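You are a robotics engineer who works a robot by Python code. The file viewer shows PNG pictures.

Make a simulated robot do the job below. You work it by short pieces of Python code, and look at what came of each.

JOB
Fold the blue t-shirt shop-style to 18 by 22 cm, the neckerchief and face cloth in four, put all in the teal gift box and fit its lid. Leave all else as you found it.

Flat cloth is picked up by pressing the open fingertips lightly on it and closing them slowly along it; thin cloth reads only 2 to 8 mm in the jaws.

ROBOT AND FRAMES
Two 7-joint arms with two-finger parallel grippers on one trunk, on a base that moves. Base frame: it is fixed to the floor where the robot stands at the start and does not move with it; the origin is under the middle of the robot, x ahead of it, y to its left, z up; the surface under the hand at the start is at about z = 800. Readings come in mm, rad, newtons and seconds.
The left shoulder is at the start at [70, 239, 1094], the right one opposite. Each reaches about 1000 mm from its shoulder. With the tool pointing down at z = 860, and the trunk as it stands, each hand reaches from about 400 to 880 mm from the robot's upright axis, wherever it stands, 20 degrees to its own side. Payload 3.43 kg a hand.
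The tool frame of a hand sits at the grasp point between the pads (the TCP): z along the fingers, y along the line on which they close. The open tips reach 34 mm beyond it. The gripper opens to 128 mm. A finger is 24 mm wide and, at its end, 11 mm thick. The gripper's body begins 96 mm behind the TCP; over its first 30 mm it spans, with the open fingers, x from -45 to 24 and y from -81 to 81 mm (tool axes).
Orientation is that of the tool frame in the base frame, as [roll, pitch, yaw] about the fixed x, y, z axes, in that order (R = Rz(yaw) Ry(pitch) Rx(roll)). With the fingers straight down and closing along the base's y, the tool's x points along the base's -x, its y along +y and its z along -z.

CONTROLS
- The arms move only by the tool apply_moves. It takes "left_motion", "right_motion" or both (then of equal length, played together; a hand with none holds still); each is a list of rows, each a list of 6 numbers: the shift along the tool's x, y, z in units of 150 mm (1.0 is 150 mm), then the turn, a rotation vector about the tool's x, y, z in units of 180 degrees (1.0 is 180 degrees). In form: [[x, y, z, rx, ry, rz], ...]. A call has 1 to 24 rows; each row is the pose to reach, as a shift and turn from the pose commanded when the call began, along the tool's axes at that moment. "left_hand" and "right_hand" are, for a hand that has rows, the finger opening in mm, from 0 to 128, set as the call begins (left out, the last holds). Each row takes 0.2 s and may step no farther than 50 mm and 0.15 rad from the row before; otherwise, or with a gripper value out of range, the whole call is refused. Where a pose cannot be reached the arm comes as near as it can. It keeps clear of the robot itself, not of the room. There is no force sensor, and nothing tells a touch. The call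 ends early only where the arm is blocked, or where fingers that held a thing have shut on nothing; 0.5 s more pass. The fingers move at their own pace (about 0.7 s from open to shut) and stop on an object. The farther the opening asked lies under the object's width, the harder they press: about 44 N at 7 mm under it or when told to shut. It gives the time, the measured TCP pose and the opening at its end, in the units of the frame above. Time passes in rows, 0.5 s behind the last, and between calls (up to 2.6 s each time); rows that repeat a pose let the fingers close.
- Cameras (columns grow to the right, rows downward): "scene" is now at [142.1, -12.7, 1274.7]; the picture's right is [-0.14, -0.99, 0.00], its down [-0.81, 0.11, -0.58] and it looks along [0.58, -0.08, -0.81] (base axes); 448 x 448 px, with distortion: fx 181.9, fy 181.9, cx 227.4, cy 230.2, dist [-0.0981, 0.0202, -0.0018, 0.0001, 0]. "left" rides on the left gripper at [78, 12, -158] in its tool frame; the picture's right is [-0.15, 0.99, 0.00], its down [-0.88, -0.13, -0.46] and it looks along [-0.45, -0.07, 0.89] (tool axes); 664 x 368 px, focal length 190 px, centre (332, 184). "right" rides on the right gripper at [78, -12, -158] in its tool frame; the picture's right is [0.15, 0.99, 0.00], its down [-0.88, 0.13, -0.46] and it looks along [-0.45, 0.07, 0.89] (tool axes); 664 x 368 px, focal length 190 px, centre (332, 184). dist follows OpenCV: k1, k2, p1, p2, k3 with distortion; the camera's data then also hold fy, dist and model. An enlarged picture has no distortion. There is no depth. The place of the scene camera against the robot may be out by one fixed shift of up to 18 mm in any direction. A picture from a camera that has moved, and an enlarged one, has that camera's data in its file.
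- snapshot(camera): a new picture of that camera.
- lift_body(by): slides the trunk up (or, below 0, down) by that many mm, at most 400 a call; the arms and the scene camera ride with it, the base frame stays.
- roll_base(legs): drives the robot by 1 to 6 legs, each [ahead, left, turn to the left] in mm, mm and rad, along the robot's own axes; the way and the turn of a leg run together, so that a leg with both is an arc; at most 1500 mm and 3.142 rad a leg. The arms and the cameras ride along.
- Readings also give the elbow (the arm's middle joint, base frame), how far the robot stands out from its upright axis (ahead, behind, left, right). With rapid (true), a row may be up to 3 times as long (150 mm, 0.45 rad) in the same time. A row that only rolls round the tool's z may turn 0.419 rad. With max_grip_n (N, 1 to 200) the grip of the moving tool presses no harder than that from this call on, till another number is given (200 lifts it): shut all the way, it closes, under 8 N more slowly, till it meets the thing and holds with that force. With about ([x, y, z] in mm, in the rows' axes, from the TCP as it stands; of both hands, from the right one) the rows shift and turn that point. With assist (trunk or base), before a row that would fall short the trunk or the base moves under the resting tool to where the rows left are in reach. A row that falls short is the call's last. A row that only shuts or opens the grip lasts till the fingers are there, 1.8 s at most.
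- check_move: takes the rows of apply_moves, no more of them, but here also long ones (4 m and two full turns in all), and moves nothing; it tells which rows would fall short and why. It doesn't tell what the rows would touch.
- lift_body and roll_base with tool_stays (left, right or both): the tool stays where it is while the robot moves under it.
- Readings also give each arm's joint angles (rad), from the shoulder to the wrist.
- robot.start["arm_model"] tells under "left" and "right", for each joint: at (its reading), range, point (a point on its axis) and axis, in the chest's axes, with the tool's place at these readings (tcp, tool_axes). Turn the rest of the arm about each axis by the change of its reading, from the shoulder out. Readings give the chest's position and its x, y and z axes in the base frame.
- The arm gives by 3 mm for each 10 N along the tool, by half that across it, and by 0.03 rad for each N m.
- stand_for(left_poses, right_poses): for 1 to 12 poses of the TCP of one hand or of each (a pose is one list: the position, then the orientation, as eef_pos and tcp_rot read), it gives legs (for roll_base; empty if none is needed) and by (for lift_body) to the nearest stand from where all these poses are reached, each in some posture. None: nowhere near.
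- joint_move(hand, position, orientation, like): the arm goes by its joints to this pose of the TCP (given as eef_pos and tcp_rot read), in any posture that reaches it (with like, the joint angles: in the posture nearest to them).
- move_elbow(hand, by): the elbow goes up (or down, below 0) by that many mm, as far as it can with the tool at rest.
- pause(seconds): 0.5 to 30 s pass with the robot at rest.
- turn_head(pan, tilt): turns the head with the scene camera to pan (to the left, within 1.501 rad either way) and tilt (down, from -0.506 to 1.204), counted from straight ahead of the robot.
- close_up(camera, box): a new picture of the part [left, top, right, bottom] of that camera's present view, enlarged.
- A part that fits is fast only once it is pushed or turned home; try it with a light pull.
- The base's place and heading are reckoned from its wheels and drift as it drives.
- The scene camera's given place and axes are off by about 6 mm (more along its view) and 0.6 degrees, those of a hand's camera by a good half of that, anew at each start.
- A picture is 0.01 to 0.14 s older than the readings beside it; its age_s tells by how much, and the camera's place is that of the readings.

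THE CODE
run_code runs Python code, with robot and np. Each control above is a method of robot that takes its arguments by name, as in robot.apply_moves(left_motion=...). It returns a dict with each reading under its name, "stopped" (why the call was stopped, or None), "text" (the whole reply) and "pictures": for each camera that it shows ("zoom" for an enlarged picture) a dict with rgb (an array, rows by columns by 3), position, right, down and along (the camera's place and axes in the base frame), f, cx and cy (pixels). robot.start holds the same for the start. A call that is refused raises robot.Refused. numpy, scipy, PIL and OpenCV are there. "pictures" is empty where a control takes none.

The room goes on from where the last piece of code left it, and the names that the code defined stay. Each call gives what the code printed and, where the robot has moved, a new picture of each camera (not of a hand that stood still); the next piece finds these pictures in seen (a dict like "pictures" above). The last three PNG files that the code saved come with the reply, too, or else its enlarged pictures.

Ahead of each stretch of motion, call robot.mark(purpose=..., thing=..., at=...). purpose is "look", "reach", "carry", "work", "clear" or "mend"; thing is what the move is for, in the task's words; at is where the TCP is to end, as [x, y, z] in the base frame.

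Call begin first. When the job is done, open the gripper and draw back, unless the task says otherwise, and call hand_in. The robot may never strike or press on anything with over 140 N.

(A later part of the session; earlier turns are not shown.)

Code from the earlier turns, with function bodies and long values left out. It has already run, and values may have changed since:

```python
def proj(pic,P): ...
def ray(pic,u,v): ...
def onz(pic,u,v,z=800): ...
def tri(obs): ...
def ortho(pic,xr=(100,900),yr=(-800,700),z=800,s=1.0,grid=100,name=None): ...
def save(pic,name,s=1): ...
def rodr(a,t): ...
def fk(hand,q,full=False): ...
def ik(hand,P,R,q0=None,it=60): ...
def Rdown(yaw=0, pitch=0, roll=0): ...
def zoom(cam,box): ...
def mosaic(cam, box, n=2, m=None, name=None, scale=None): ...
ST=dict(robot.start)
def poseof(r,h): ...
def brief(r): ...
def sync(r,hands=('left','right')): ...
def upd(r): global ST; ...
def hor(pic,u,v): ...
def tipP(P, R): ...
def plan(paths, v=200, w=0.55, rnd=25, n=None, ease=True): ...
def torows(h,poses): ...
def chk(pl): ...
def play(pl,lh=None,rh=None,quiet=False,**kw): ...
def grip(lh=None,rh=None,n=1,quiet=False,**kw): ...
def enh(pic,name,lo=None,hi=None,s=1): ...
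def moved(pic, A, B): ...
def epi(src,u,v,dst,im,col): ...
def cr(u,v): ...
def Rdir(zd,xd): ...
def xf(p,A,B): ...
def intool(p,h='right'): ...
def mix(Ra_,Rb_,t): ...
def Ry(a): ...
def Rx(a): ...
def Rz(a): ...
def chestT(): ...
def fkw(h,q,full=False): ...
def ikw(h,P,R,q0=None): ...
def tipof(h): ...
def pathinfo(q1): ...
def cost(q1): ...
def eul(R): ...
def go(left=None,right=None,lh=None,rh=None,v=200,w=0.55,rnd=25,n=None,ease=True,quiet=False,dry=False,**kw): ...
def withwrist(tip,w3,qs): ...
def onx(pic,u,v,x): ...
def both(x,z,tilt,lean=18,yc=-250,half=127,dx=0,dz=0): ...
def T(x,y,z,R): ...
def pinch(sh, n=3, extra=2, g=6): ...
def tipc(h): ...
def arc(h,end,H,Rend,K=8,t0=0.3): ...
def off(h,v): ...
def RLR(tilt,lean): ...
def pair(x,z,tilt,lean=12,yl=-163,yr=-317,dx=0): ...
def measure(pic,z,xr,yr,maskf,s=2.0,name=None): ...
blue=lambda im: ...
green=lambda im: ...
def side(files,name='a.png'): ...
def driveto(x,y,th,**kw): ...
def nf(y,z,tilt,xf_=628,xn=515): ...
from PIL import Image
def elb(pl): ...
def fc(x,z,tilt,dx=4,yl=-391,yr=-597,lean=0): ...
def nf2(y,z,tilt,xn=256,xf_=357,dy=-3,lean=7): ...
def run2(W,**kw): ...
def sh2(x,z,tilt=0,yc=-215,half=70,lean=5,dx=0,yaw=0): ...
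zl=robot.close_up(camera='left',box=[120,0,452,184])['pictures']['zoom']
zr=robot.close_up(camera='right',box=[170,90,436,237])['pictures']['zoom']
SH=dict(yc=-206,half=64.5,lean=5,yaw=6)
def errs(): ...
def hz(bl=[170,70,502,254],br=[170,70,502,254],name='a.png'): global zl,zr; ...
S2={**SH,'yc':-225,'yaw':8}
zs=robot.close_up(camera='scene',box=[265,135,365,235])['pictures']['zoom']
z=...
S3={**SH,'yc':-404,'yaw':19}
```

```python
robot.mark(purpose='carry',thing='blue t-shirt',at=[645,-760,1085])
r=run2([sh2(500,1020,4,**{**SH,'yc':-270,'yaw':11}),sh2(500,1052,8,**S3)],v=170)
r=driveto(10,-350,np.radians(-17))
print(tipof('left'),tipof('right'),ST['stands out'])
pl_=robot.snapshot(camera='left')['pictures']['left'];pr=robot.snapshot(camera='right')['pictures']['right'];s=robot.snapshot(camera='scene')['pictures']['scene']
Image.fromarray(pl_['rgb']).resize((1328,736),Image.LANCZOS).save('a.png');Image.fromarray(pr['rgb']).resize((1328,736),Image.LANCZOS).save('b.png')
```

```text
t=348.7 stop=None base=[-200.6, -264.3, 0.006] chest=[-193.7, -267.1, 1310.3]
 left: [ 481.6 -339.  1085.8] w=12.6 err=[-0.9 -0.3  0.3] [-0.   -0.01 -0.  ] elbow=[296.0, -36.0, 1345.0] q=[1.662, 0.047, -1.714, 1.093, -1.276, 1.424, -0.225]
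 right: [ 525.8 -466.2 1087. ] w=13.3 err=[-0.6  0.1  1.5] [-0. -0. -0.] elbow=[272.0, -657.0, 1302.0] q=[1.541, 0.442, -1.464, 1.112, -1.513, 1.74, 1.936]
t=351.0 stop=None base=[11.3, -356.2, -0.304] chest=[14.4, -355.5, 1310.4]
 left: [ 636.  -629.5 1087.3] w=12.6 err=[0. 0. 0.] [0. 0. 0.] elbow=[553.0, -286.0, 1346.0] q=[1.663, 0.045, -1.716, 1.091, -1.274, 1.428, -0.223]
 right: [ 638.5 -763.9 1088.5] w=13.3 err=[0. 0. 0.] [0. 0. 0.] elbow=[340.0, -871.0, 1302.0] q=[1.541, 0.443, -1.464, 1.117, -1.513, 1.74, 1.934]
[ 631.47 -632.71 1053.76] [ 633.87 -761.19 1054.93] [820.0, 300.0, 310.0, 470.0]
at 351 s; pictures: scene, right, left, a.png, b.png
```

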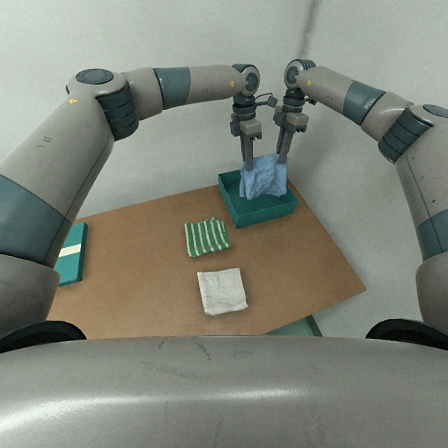

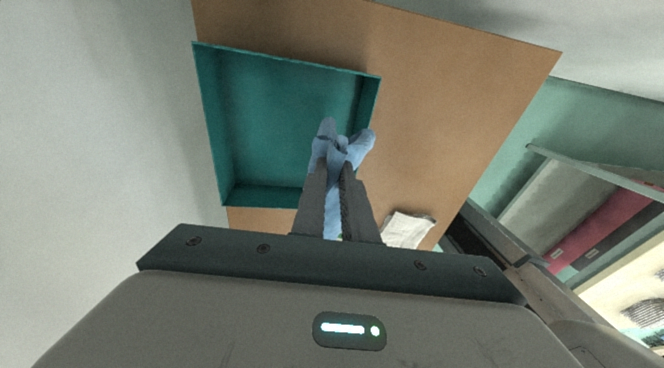

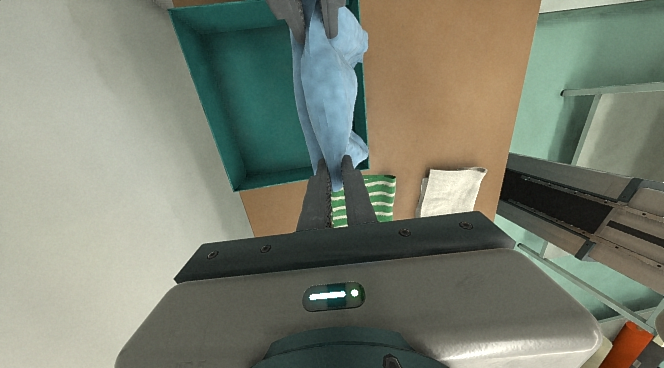

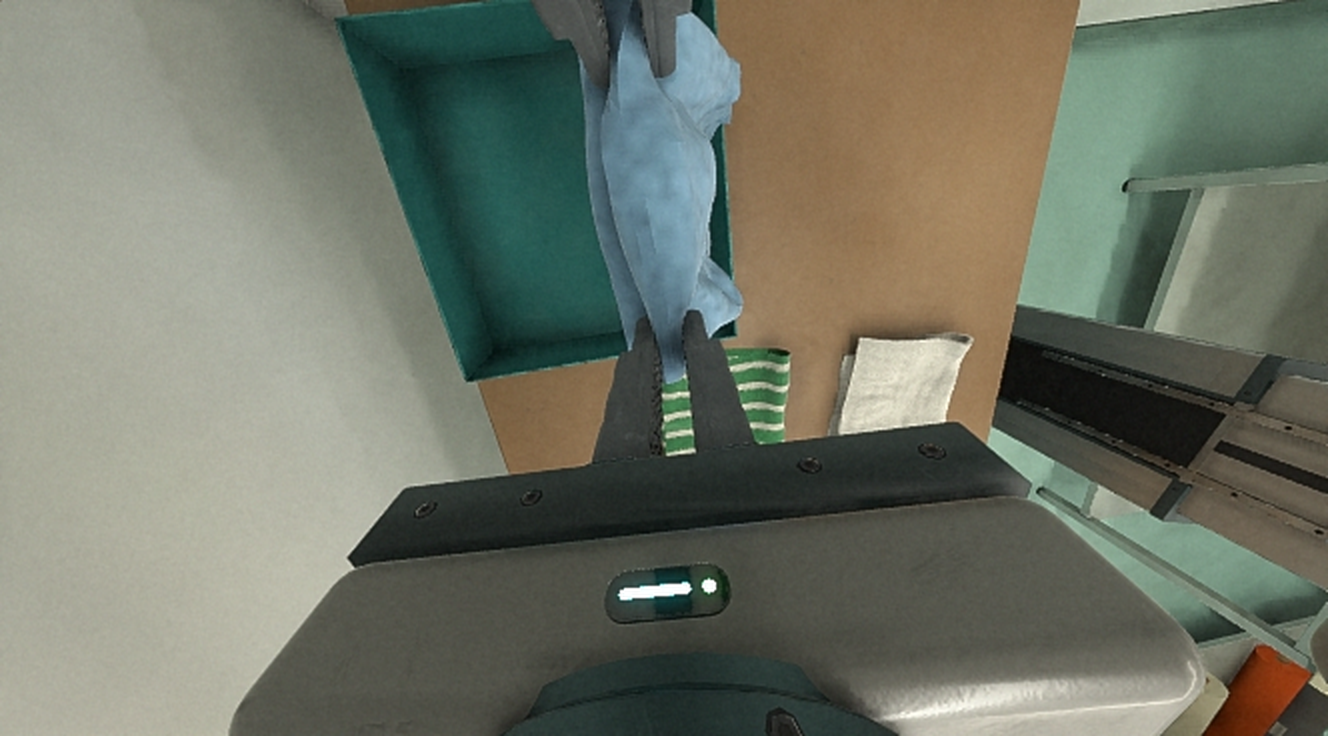

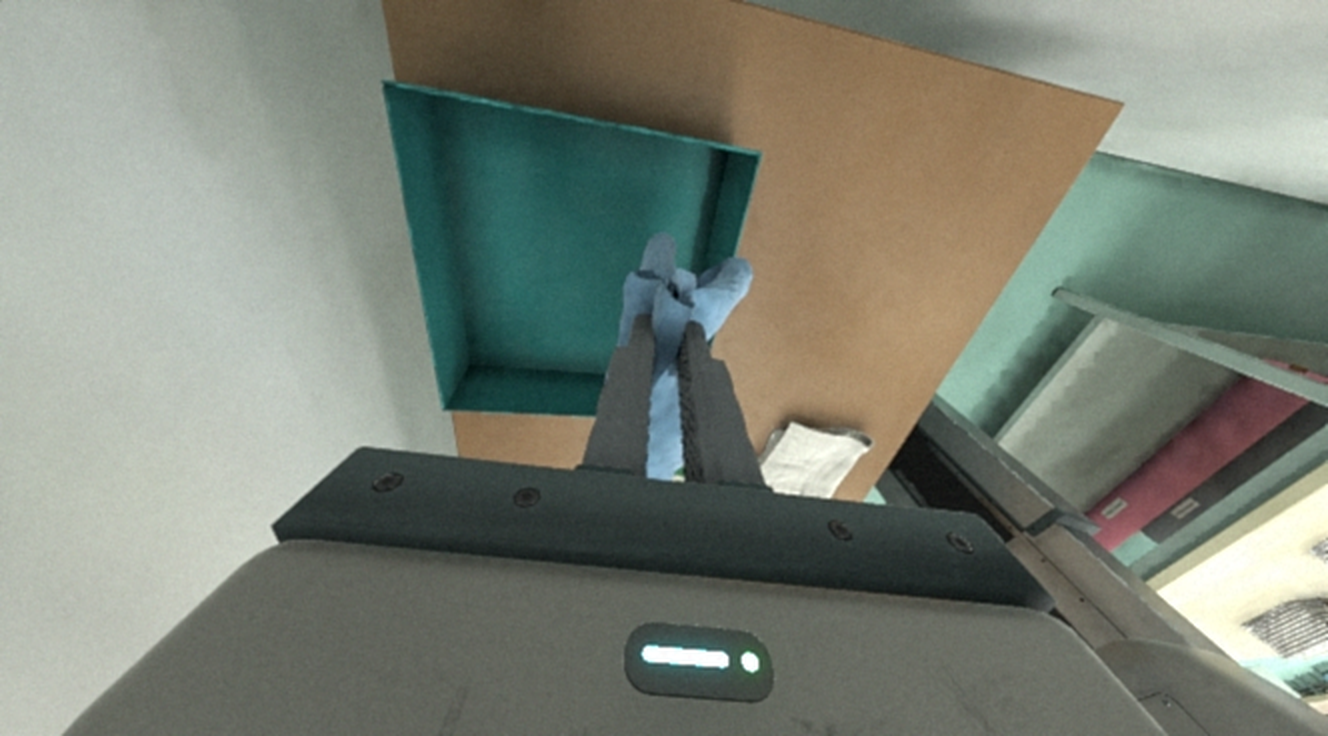

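```python
zs=robot.close_up(camera='scene',box=[205,140,305,240])['pictures']['zoom'];Image.fromarray(zs['rgb']).resize((896,896),Image.LANCZOS).save('z.png')
print('L far-right',onz(pl_,335/2,18/2,892),'far-left',onz(pl_,467/2,382/2,892),'near-left',onz(pl_,737/2,336/2,892))
print('R far-right',onz(pr,383/2,81/2,892),'far-left',onz(pr,444/2,410/2,892),'near-right',onz(pr,762/2,152/2,892))
print('R table corner',onz(pr,1124/2,103/2,800))
for z in (930,950):print('shirt low',onz(pr,750/2,268/2,z),onz(pr,660/2,235/2,z),onz(pl_,742/2,305/2,z),onz(pl_,740/2,75/2,z))
BOXV=[(pl_,pr,zs)]
```

```text
L far-right [ 819.14 -849.41  892.  ] far-left [ 815.05 -568.87  892.  ] near-left [ 545.63 -572.26  892.  ]
R far-right [ 825.33 -851.91  892.  ] far-left [ 822.48 -565.82  892.  ] near-right [ 549.11 -854.46  892.  ]
R table corner [ 130.13 -963.97  800.  ]
shirt low [ 546.56 -770.25  930.  ] [ 627.18 -786.45  930.  ] [ 550.52 -612.64  930.  ] [ 543.54 -780.25  930.  ]
shirt low [ 554.9  -775.79  950.  ] [ 630.24 -790.93  950.  ] [ 556.65 -617.6   950.  ] [ 550.11 -774.81  950.  ]
at 354 s; pictures: z.png
```

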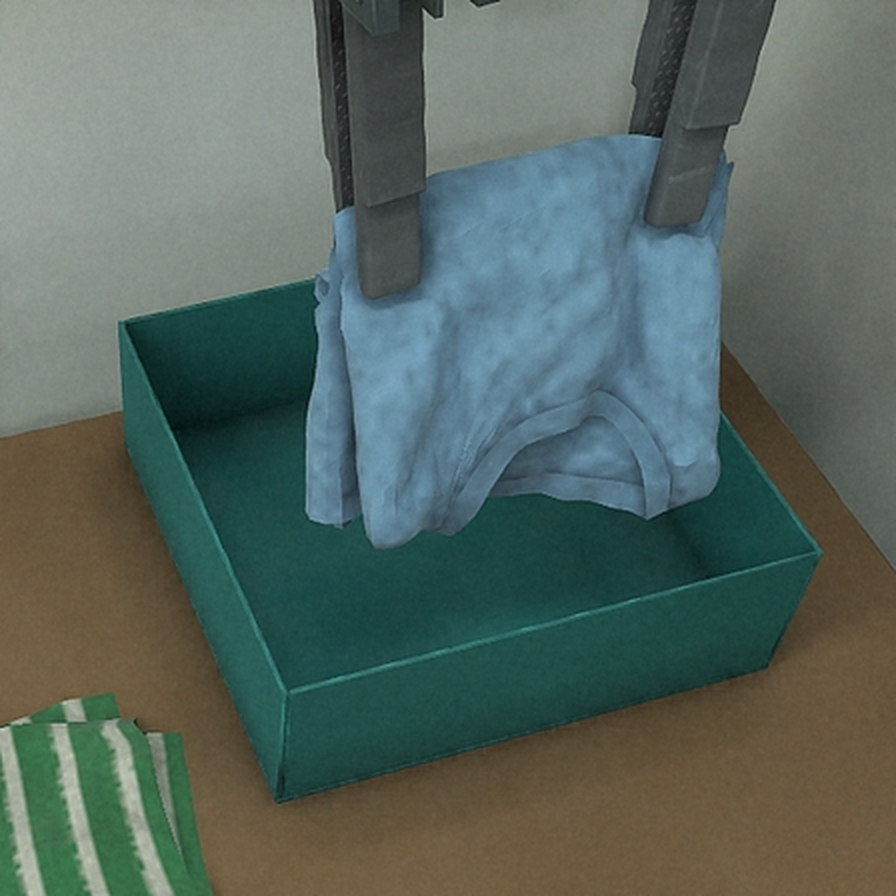

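```python
SB=dict(yc=-692,half=64.5,lean=5,yaw=2)
robot.mark(purpose='carry',thing='blue t-shirt',at=[660,-760,985])
r=run2([sh2(655,1050,7,**SB)],v=100,quiet=True)
r=robot.lift_body(by=-100);upd(r);brief(r);sync(r)
print(tipof('left'),tipof('right'))
W=[sh2(622,930,7,**SB),sh2(625,915,7,**SB),sh2(672,892,5,**SB),sh2(705,858,2,**SB),sh2(720,830,0,**SB),sh2(722,818,0,**SB)]
pl=run2(W+[sh2(742,815,0,**SB)],v=100,rnd=8,dry=True)
hz([170,0,502,184],[170,20,502,204])
zs=robot.close_up(camera='scene',box=[205,120,315,230])['pictures']['zoom'];Image.fromarray(zs['rgb']).resize((896,896),Image.LANCZOS).save('z.png')
```

```text
t=356.7 stop=None base=[11.6, -356.3, -0.304] chest=[15.5, -356.4, 1212.4]
 left: [ 658.1 -625.5  983.5] w=12.6 err=[   1.3   -1.1 -100.1] [ 0. -0.  0.] elbow=[552.0, -289.0, 1243.0] q=[1.653, 0.04, -1.719, 1.028, -1.292, 1.433, -0.264]
 right: [ 662.8 -759.9  983.4] w=13.3 err=[   1.3   -0.6 -100.2] [-0. -0.  0.] elbow=[357.0, -849.0, 1202.0] q=[1.536, 0.382, -1.459, 1.005, -1.539, 1.726, 1.869]
[ 654.22 -628.58  949.86] [ 658.57 -757.17  949.77]
13 rows every row is in reach
at 357 s; pictures: scene, right, left, a.png, z.png
```

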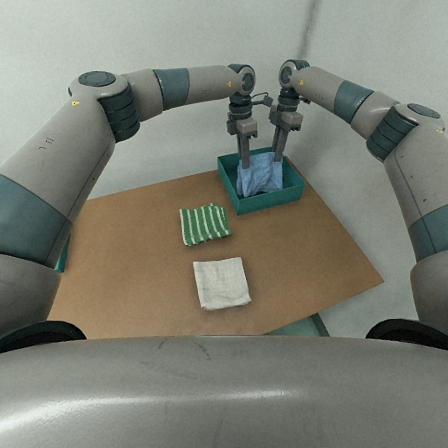

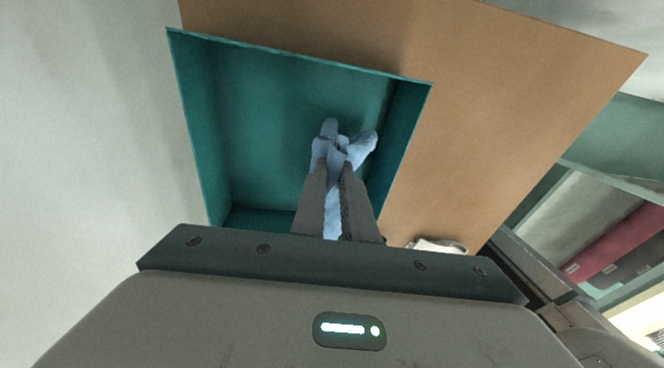

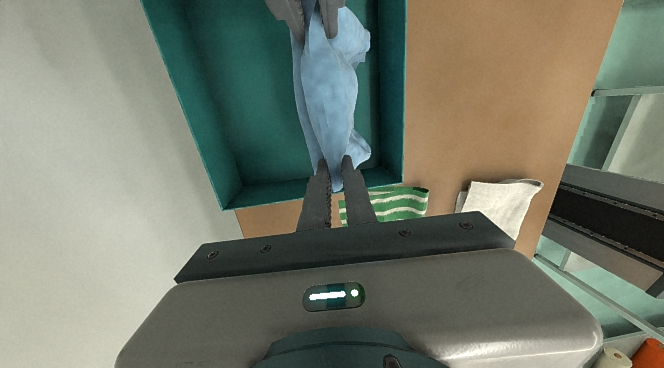

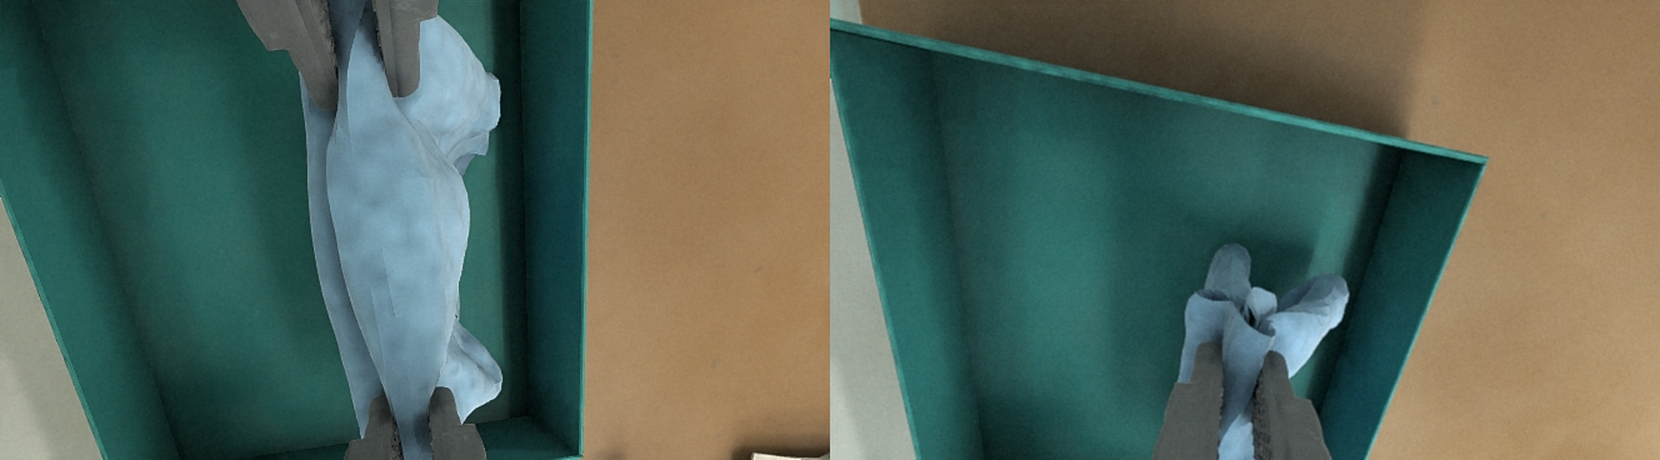

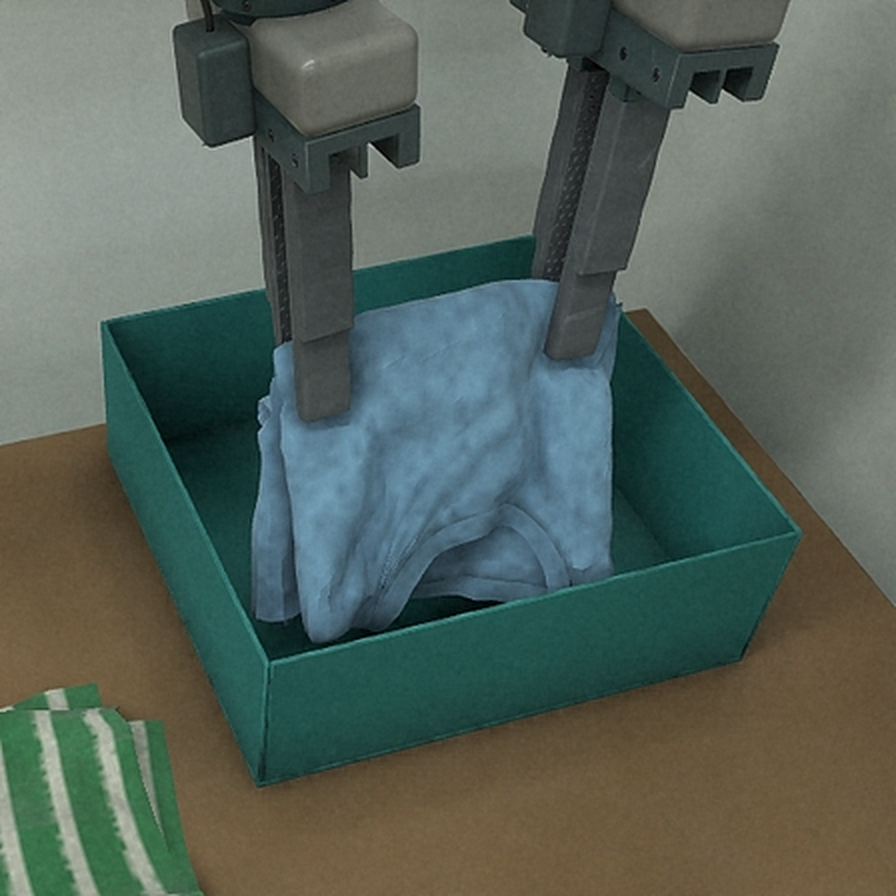

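```python
robot.mark(purpose='carry',thing='blue t-shirt',at=[724,-760,852])
W=[sh2(624,928,7,**SB),sh2(626,912,7,**SB),sh2(672,893,5,**SB),sh2(706,860,2,**SB),sh2(722,832,0,**SB),sh2(723,819,0,**SB)]
r=run2(W,v=90,rnd=7)
errs()
hz([170,0,542,206],[170,20,542,226])
zs=robot.close_up(camera='scene',box=[205,120,315,230])['pictures']['zoom'];Image.fromarray(zs['rgb']).resize((896,896),Image.LANCZOS).save('z.png')
```

```text
t=359.9 stop=None base=[11.6, -356.4, -0.304] chest=[14.7, -356.0, 1212.6]
 left: [ 720.8 -624.6  852.9] w=12.6 err=[ 0.2 -0.   0. ] [0.   0.01 0.  ] elbow=[535.0, -326.0, 1163.0] q=[1.47, -0.056, -1.796, 0.728, -1.433, 1.271, -0.456]
 right: [ 726.2 -759.2  854.3] w=13.3 err=[0.8 0.2 1.4] [ 0.  0. -0.] elbow=[388.0, -783.0, 1137.0] q=[1.386, 0.208, -1.477, 0.621, -1.632, 1.447, 1.635]
left tip [ 720.7 -627.5  819. ] cmd [ 720.7 -627.5  819. ] rot err [0.   0.01 0.  ] w 12.6
right tip [ 726.  -756.1  820.4] cmd [ 725.3 -756.5  819. ] rot err [ 0.  0. -0.] w 13.3
at 361 s; pictures: scene, right, left, a.png, z.png
```

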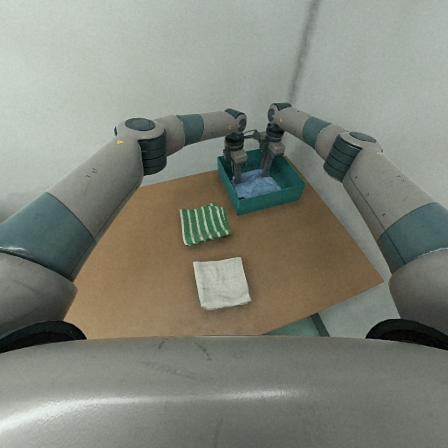

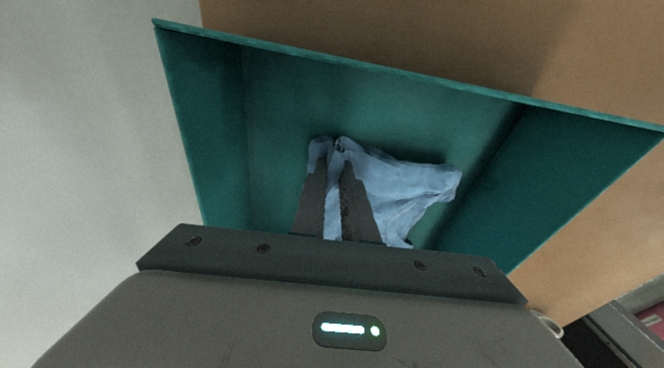

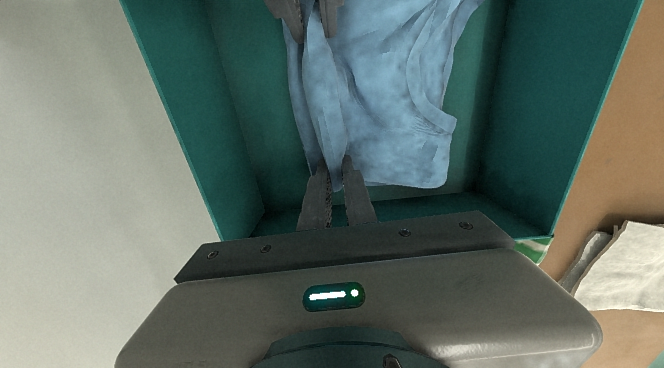

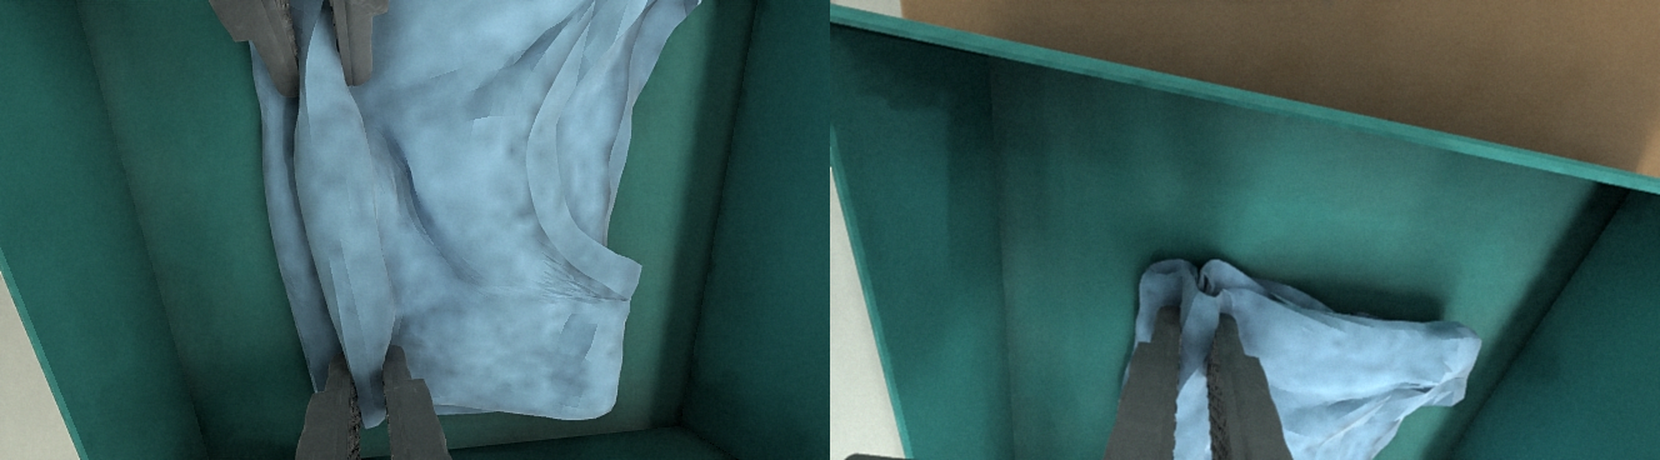

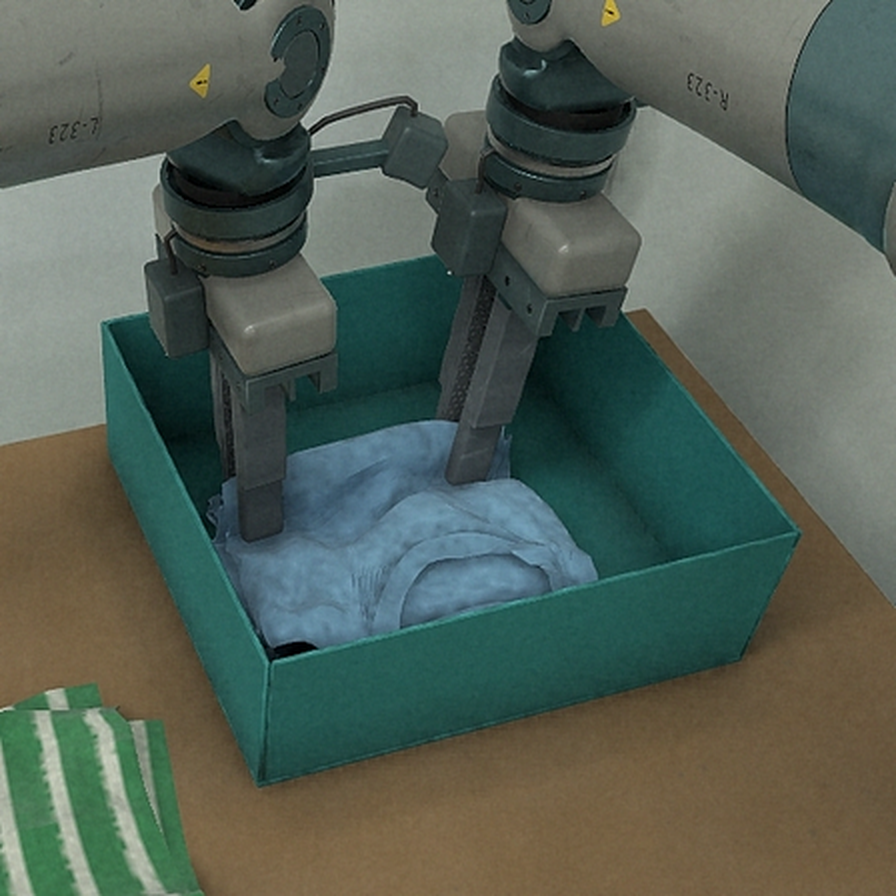

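```python
zr=robot.close_up(camera='right',box=[300,120,480,220])['pictures']['zoom']
zl=robot.close_up(camera='left',box=[280,0,500,122])['pictures']['zoom']
def gam(p,name,s=2,g=0.65):
    a=(p['rgb']/255.)**g;Image.fromarray((a*255).astype(np.uint8)).resize((int(a.shape[1]*s),int(a.shape[0]*s)),Image.LANCZOS).save(name)
gam(zr,'a.png');gam(zl,'b.png')
zs=robot.close_up(camera='scene',box=[225,155,295,225])['pictures']['zoom'];gam(zs,'z.png')
```

```text
at 364 s; pictures: a.png, b.png, z.png
```

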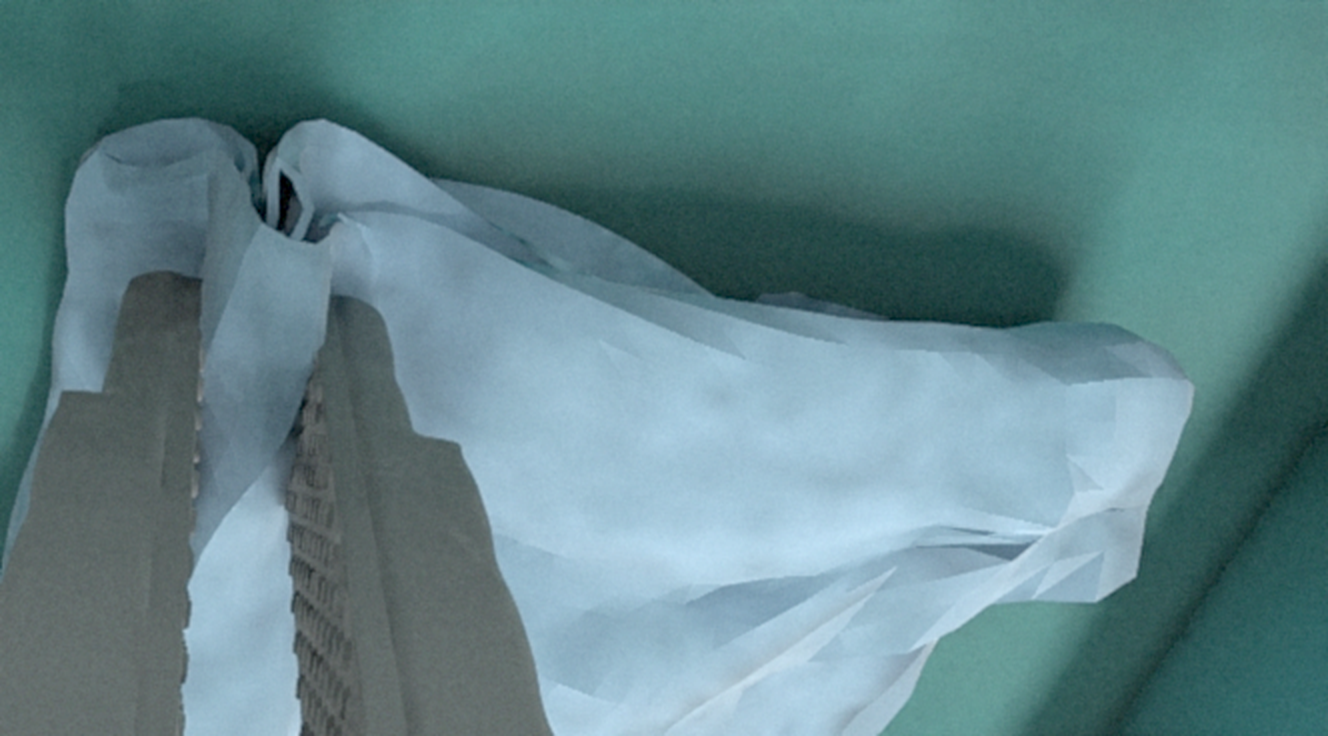

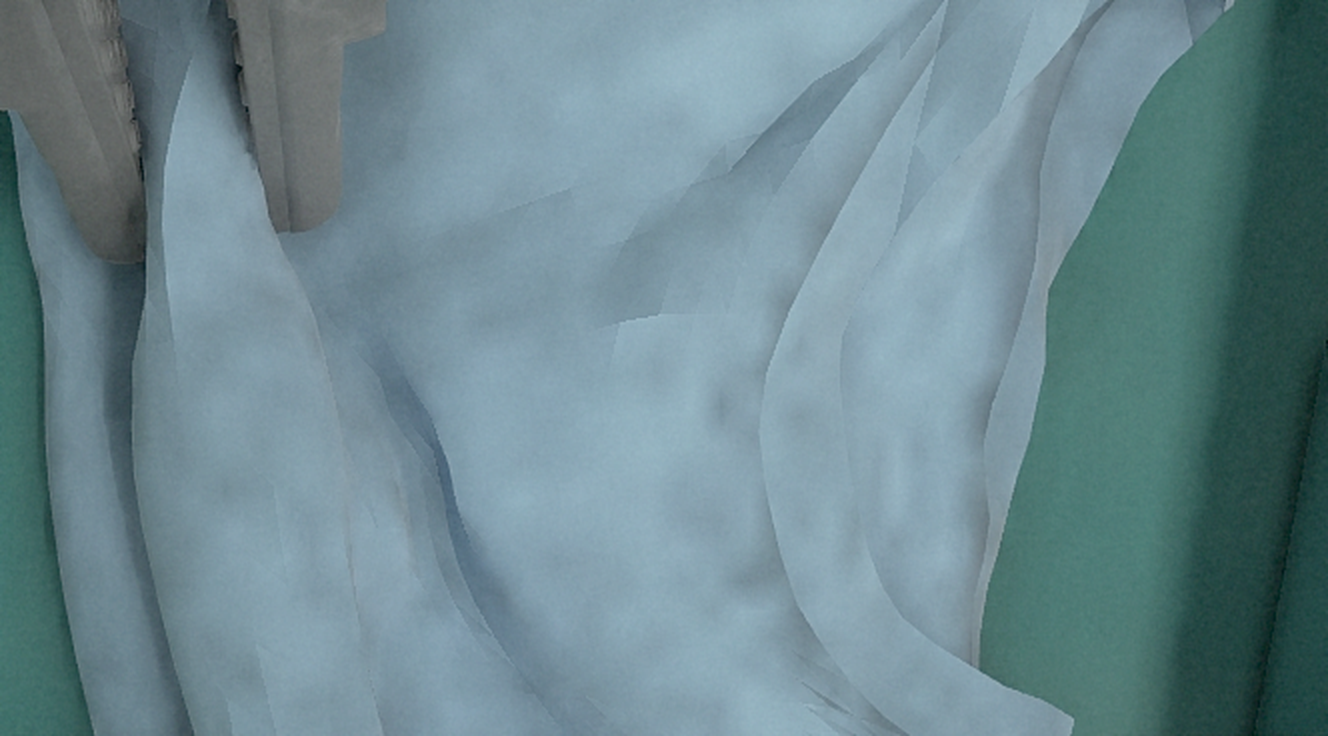

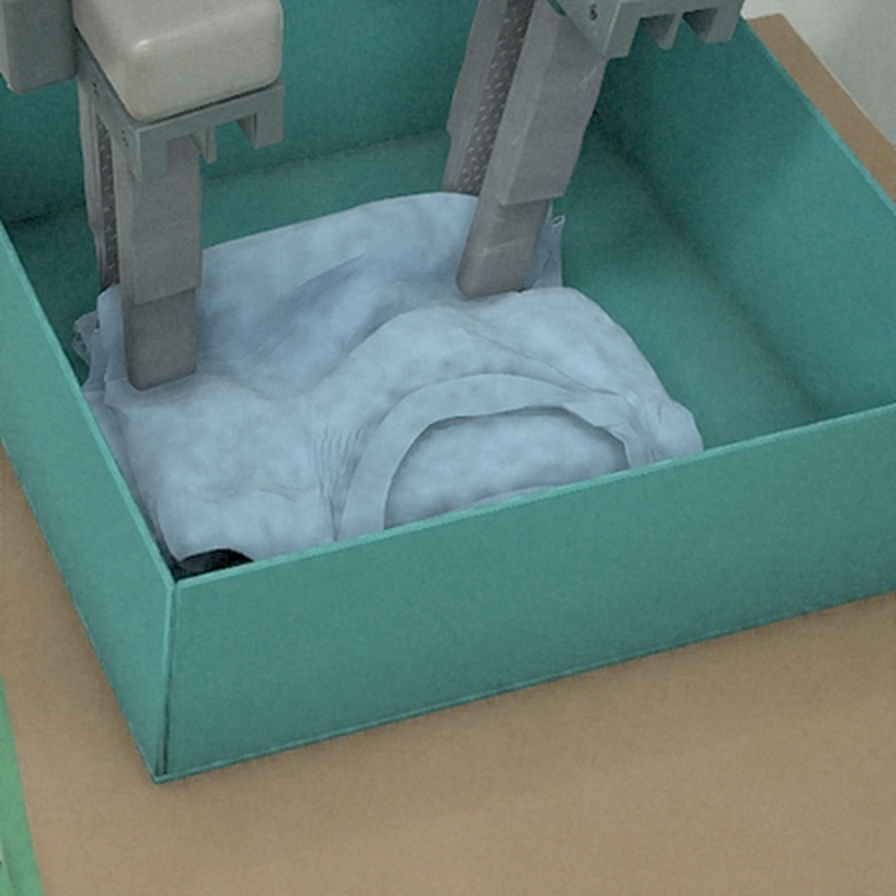

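```python
for u,v in[(440,180),(600,225),(715,295),(790,293),(888,318),(1190,390)]:
    print(u,v,onz(zr,u/2,v/2,808).round(0),onz(zr,u/2,v/2,820).round(0))
print(tri([(zl,765/2,400/2),(zs,480/2,373/2)]),tri([(zl,842/2,380/2),(zs,490/2,407/2)]))
print(tri([(zr,1185/2,385/2),(zs,700/2,440/2)]))
```

```text
440 180 [ 701. -782.  808.] [ 704. -786.  820.]
600 225 [ 676. -780.  808.] [ 680. -784.  820.]
715 295 [ 655. -772.  808.] [ 660. -777.  820.]
790 293 [ 644. -775.  808.] [ 650. -779.  820.]
888 318 [ 627. -773.  808.] [ 634. -778.  820.]
1190 390 [ 575. -770.  808.] [ 585. -775.  820.]
(array([ 653.02, -713.79,  846.73]), [2.8, 2.8]) (array([ 641.67, -714.67,  841.43]), [1.7, 1.7])
(array([ 605.46, -781.45,  840.28]), [3.3, 3.3])
at 364 s; pictures: none, as the robot has not moved
```

```python
robot.mark(purpose='work',thing='blue t-shirt',at=[744,-760,847])
r=run2([sh2(724,812.5,1,**SB)],n=1,quiet=True);errs()
r=run2([sh2(742,812.5,1,**SB)],n=3,ease=False,lh=78,rh=78);errs()
hz([170,0,542,206],[170,20,542,226])
zs=robot.close_up(camera='scene',box=[225,155,295,225])['pictures']['zoom'];gam(zs,'z.png')
```

```text
left tip [ 721.4 -627.9  815.2] cmd [ 721.7 -627.5  812.5] rot err [-0. -0.  0.] w 12.6
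right tip [ 726.8 -755.9  817.4] cmd [ 726.3 -756.5  812.5] rot err [ 0. -0.  0.] w 13.3
Traceback (most recent call last):
  File "code144", line 3, in <module>
    r=run2([sh2(742,812.5,1,**SB)],n=3,ease=False,lh=78,rh=78);errs()
  File "code128", line 3, in run2
    def run2(W,**kw):return go(left=[w[0] for w in W],right=[w[1] for w in W],**kw)
                            ~~^^^^^^^^^^^^^^^^^^^^^^^^^^^^^^^^^^^^^^^^^^^^^^^^^^^^^
  File "code38", line 7, in go
    if 'every row is in reach' not in t: raise RuntimeError(t)
                                         ^^^^^^^^^^^^^^^^^^^^^
RuntimeError: right hand would fall short: row 3 (row 3: the arm is stretched; short by 8.0 mm and 0.0 rad; the last pose is in reach with the trunk moved by -50.0 mm; with assist the robot looks for a place from which the rows are in reach)
at 366 s; pictures: scene, left
```

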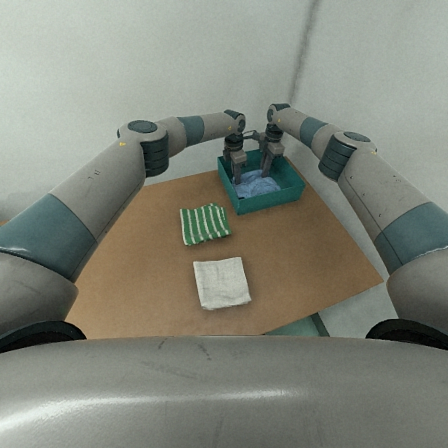

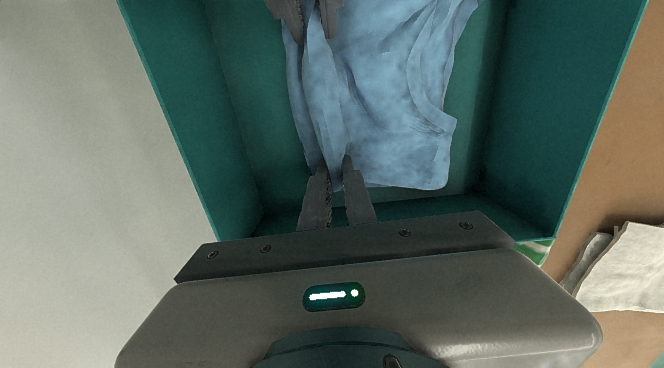

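```python
a,b=sh2(739,812.7,-0.7,**{**SB,'yaw':1.2});b=(b[0]+[0,0,1.5],b[1])
r=run2([(a,b)],n=3,ease=False,lh=78,rh=78);errs()
hz([170,0,542,206],[170,20,542,226])
zs=robot.close_up(camera='scene',box=[225,155,295,225])['pictures']['zoom'];gam(zs,'z.png')
```

```text
t=369.6 stop=None base=[11.6, -356.3, -0.304] chest=[14.5, -355.8, 1212.4]
 left: [ 736.4 -624.6  846.9] w=78.1 err=[-0.8 -0.   0.3] [ 0.    0.01 -0.  ] elbow=[526.0, -343.0, 1154.0] q=[1.449, -0.099, -1.787, 0.592, -1.424, 1.279, -0.562]
 right: [ 741.  -759.6  848.3] w=78.4 err=[ 1.  -0.1  0.2] [ 0.    0.01 -0.  ] elbow=[405.0, -741.0, 1138.0] q=[1.389, 0.105, -1.473, 0.393, -1.627, 1.433, 1.525]
left tip [ 736.5 -627.5  813. ] cmd [ 737.6 -627.5  812.7] rot err [ 0.    0.01 -0.  ] w 78.1
right tip [ 740.9 -756.6  814.4] cmd [ 740.4 -756.5  814.2] rot err [ 0.    0.01 -0.  ] w 78.4
at 370 s; pictures: scene, right, left, a.png, z.png
```

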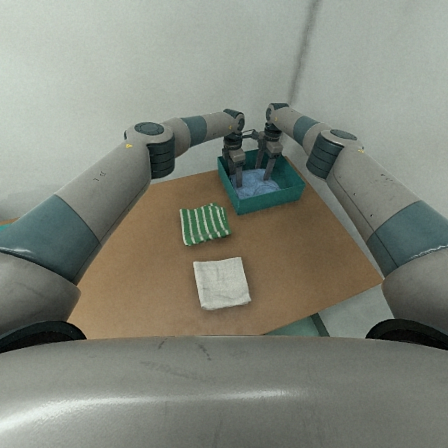

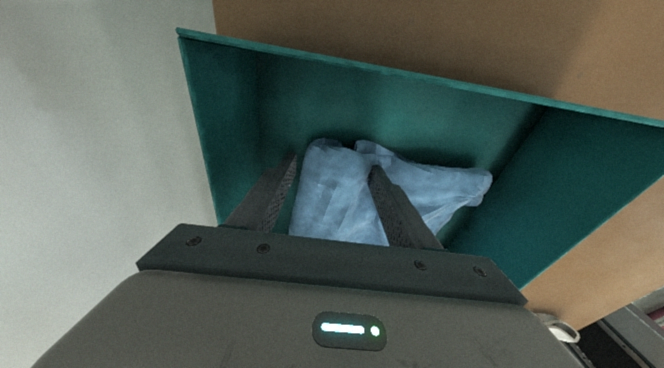

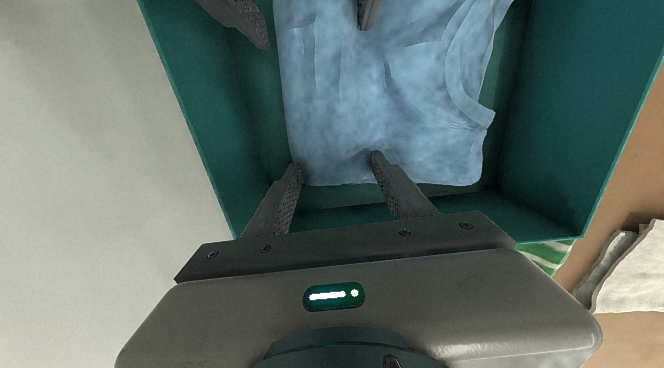

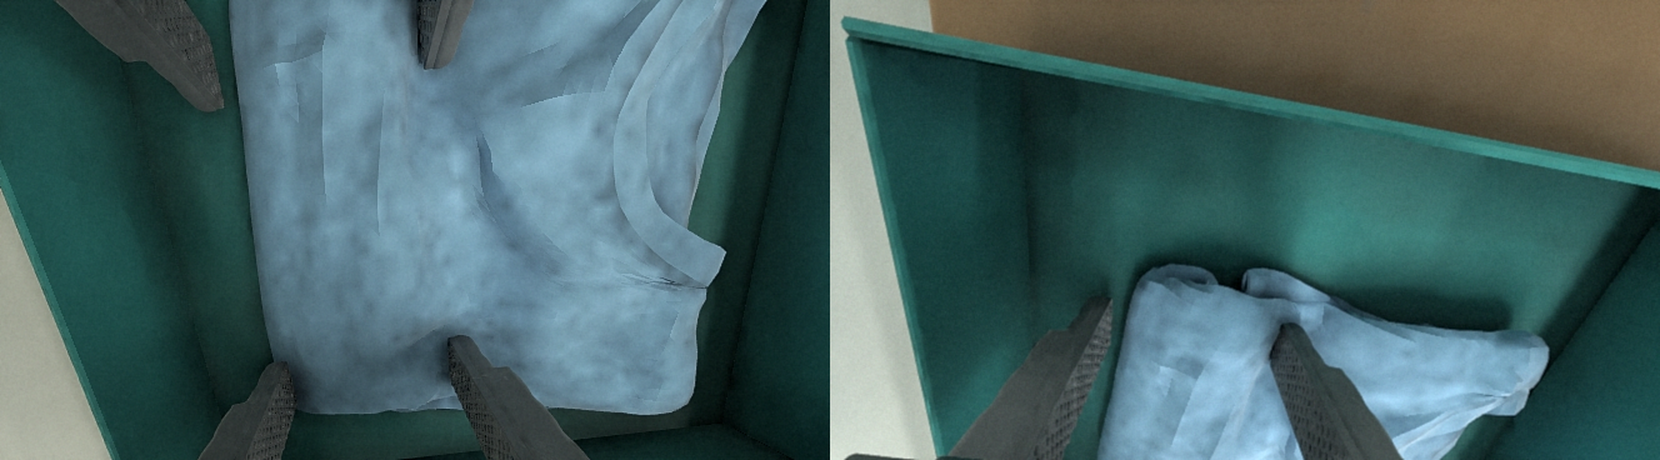

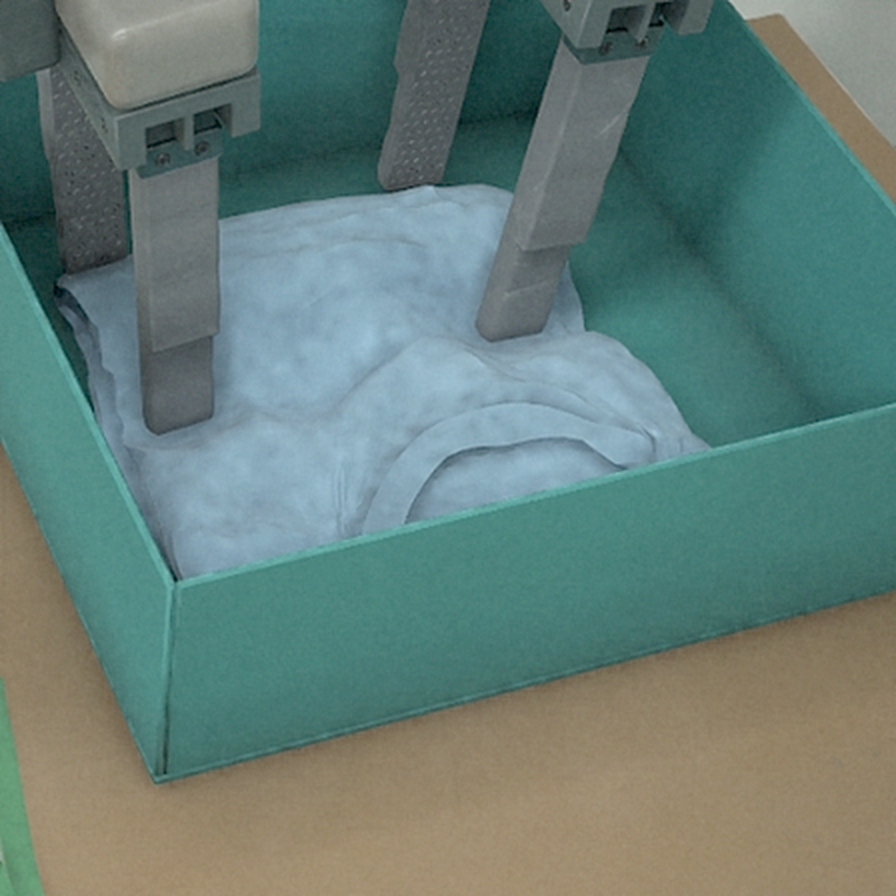

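```python
pl_=robot.snapshot(camera='left')['pictures']['left'];pr=robot.snapshot(camera='right')['pictures']['right']
ortho(pl_,(540,840),(-830,-560),820,2.2,50,'c.png');ortho(pr,(540,840),(-830,-560),815,2.2,50,'d.png');side(['c.png','d.png'],'o.png')
zr=robot.close_up(camera='right',box=[280,120,430,203])['pictures']['zoom'];gam(zr,'a.png')
zl=robot.close_up(camera='left',box=[270,130,420,213])['pictures']['zoom'];gam(zl,'b.png')
```

```text
at 373 s; pictures: o.png, a.png, b.png
```

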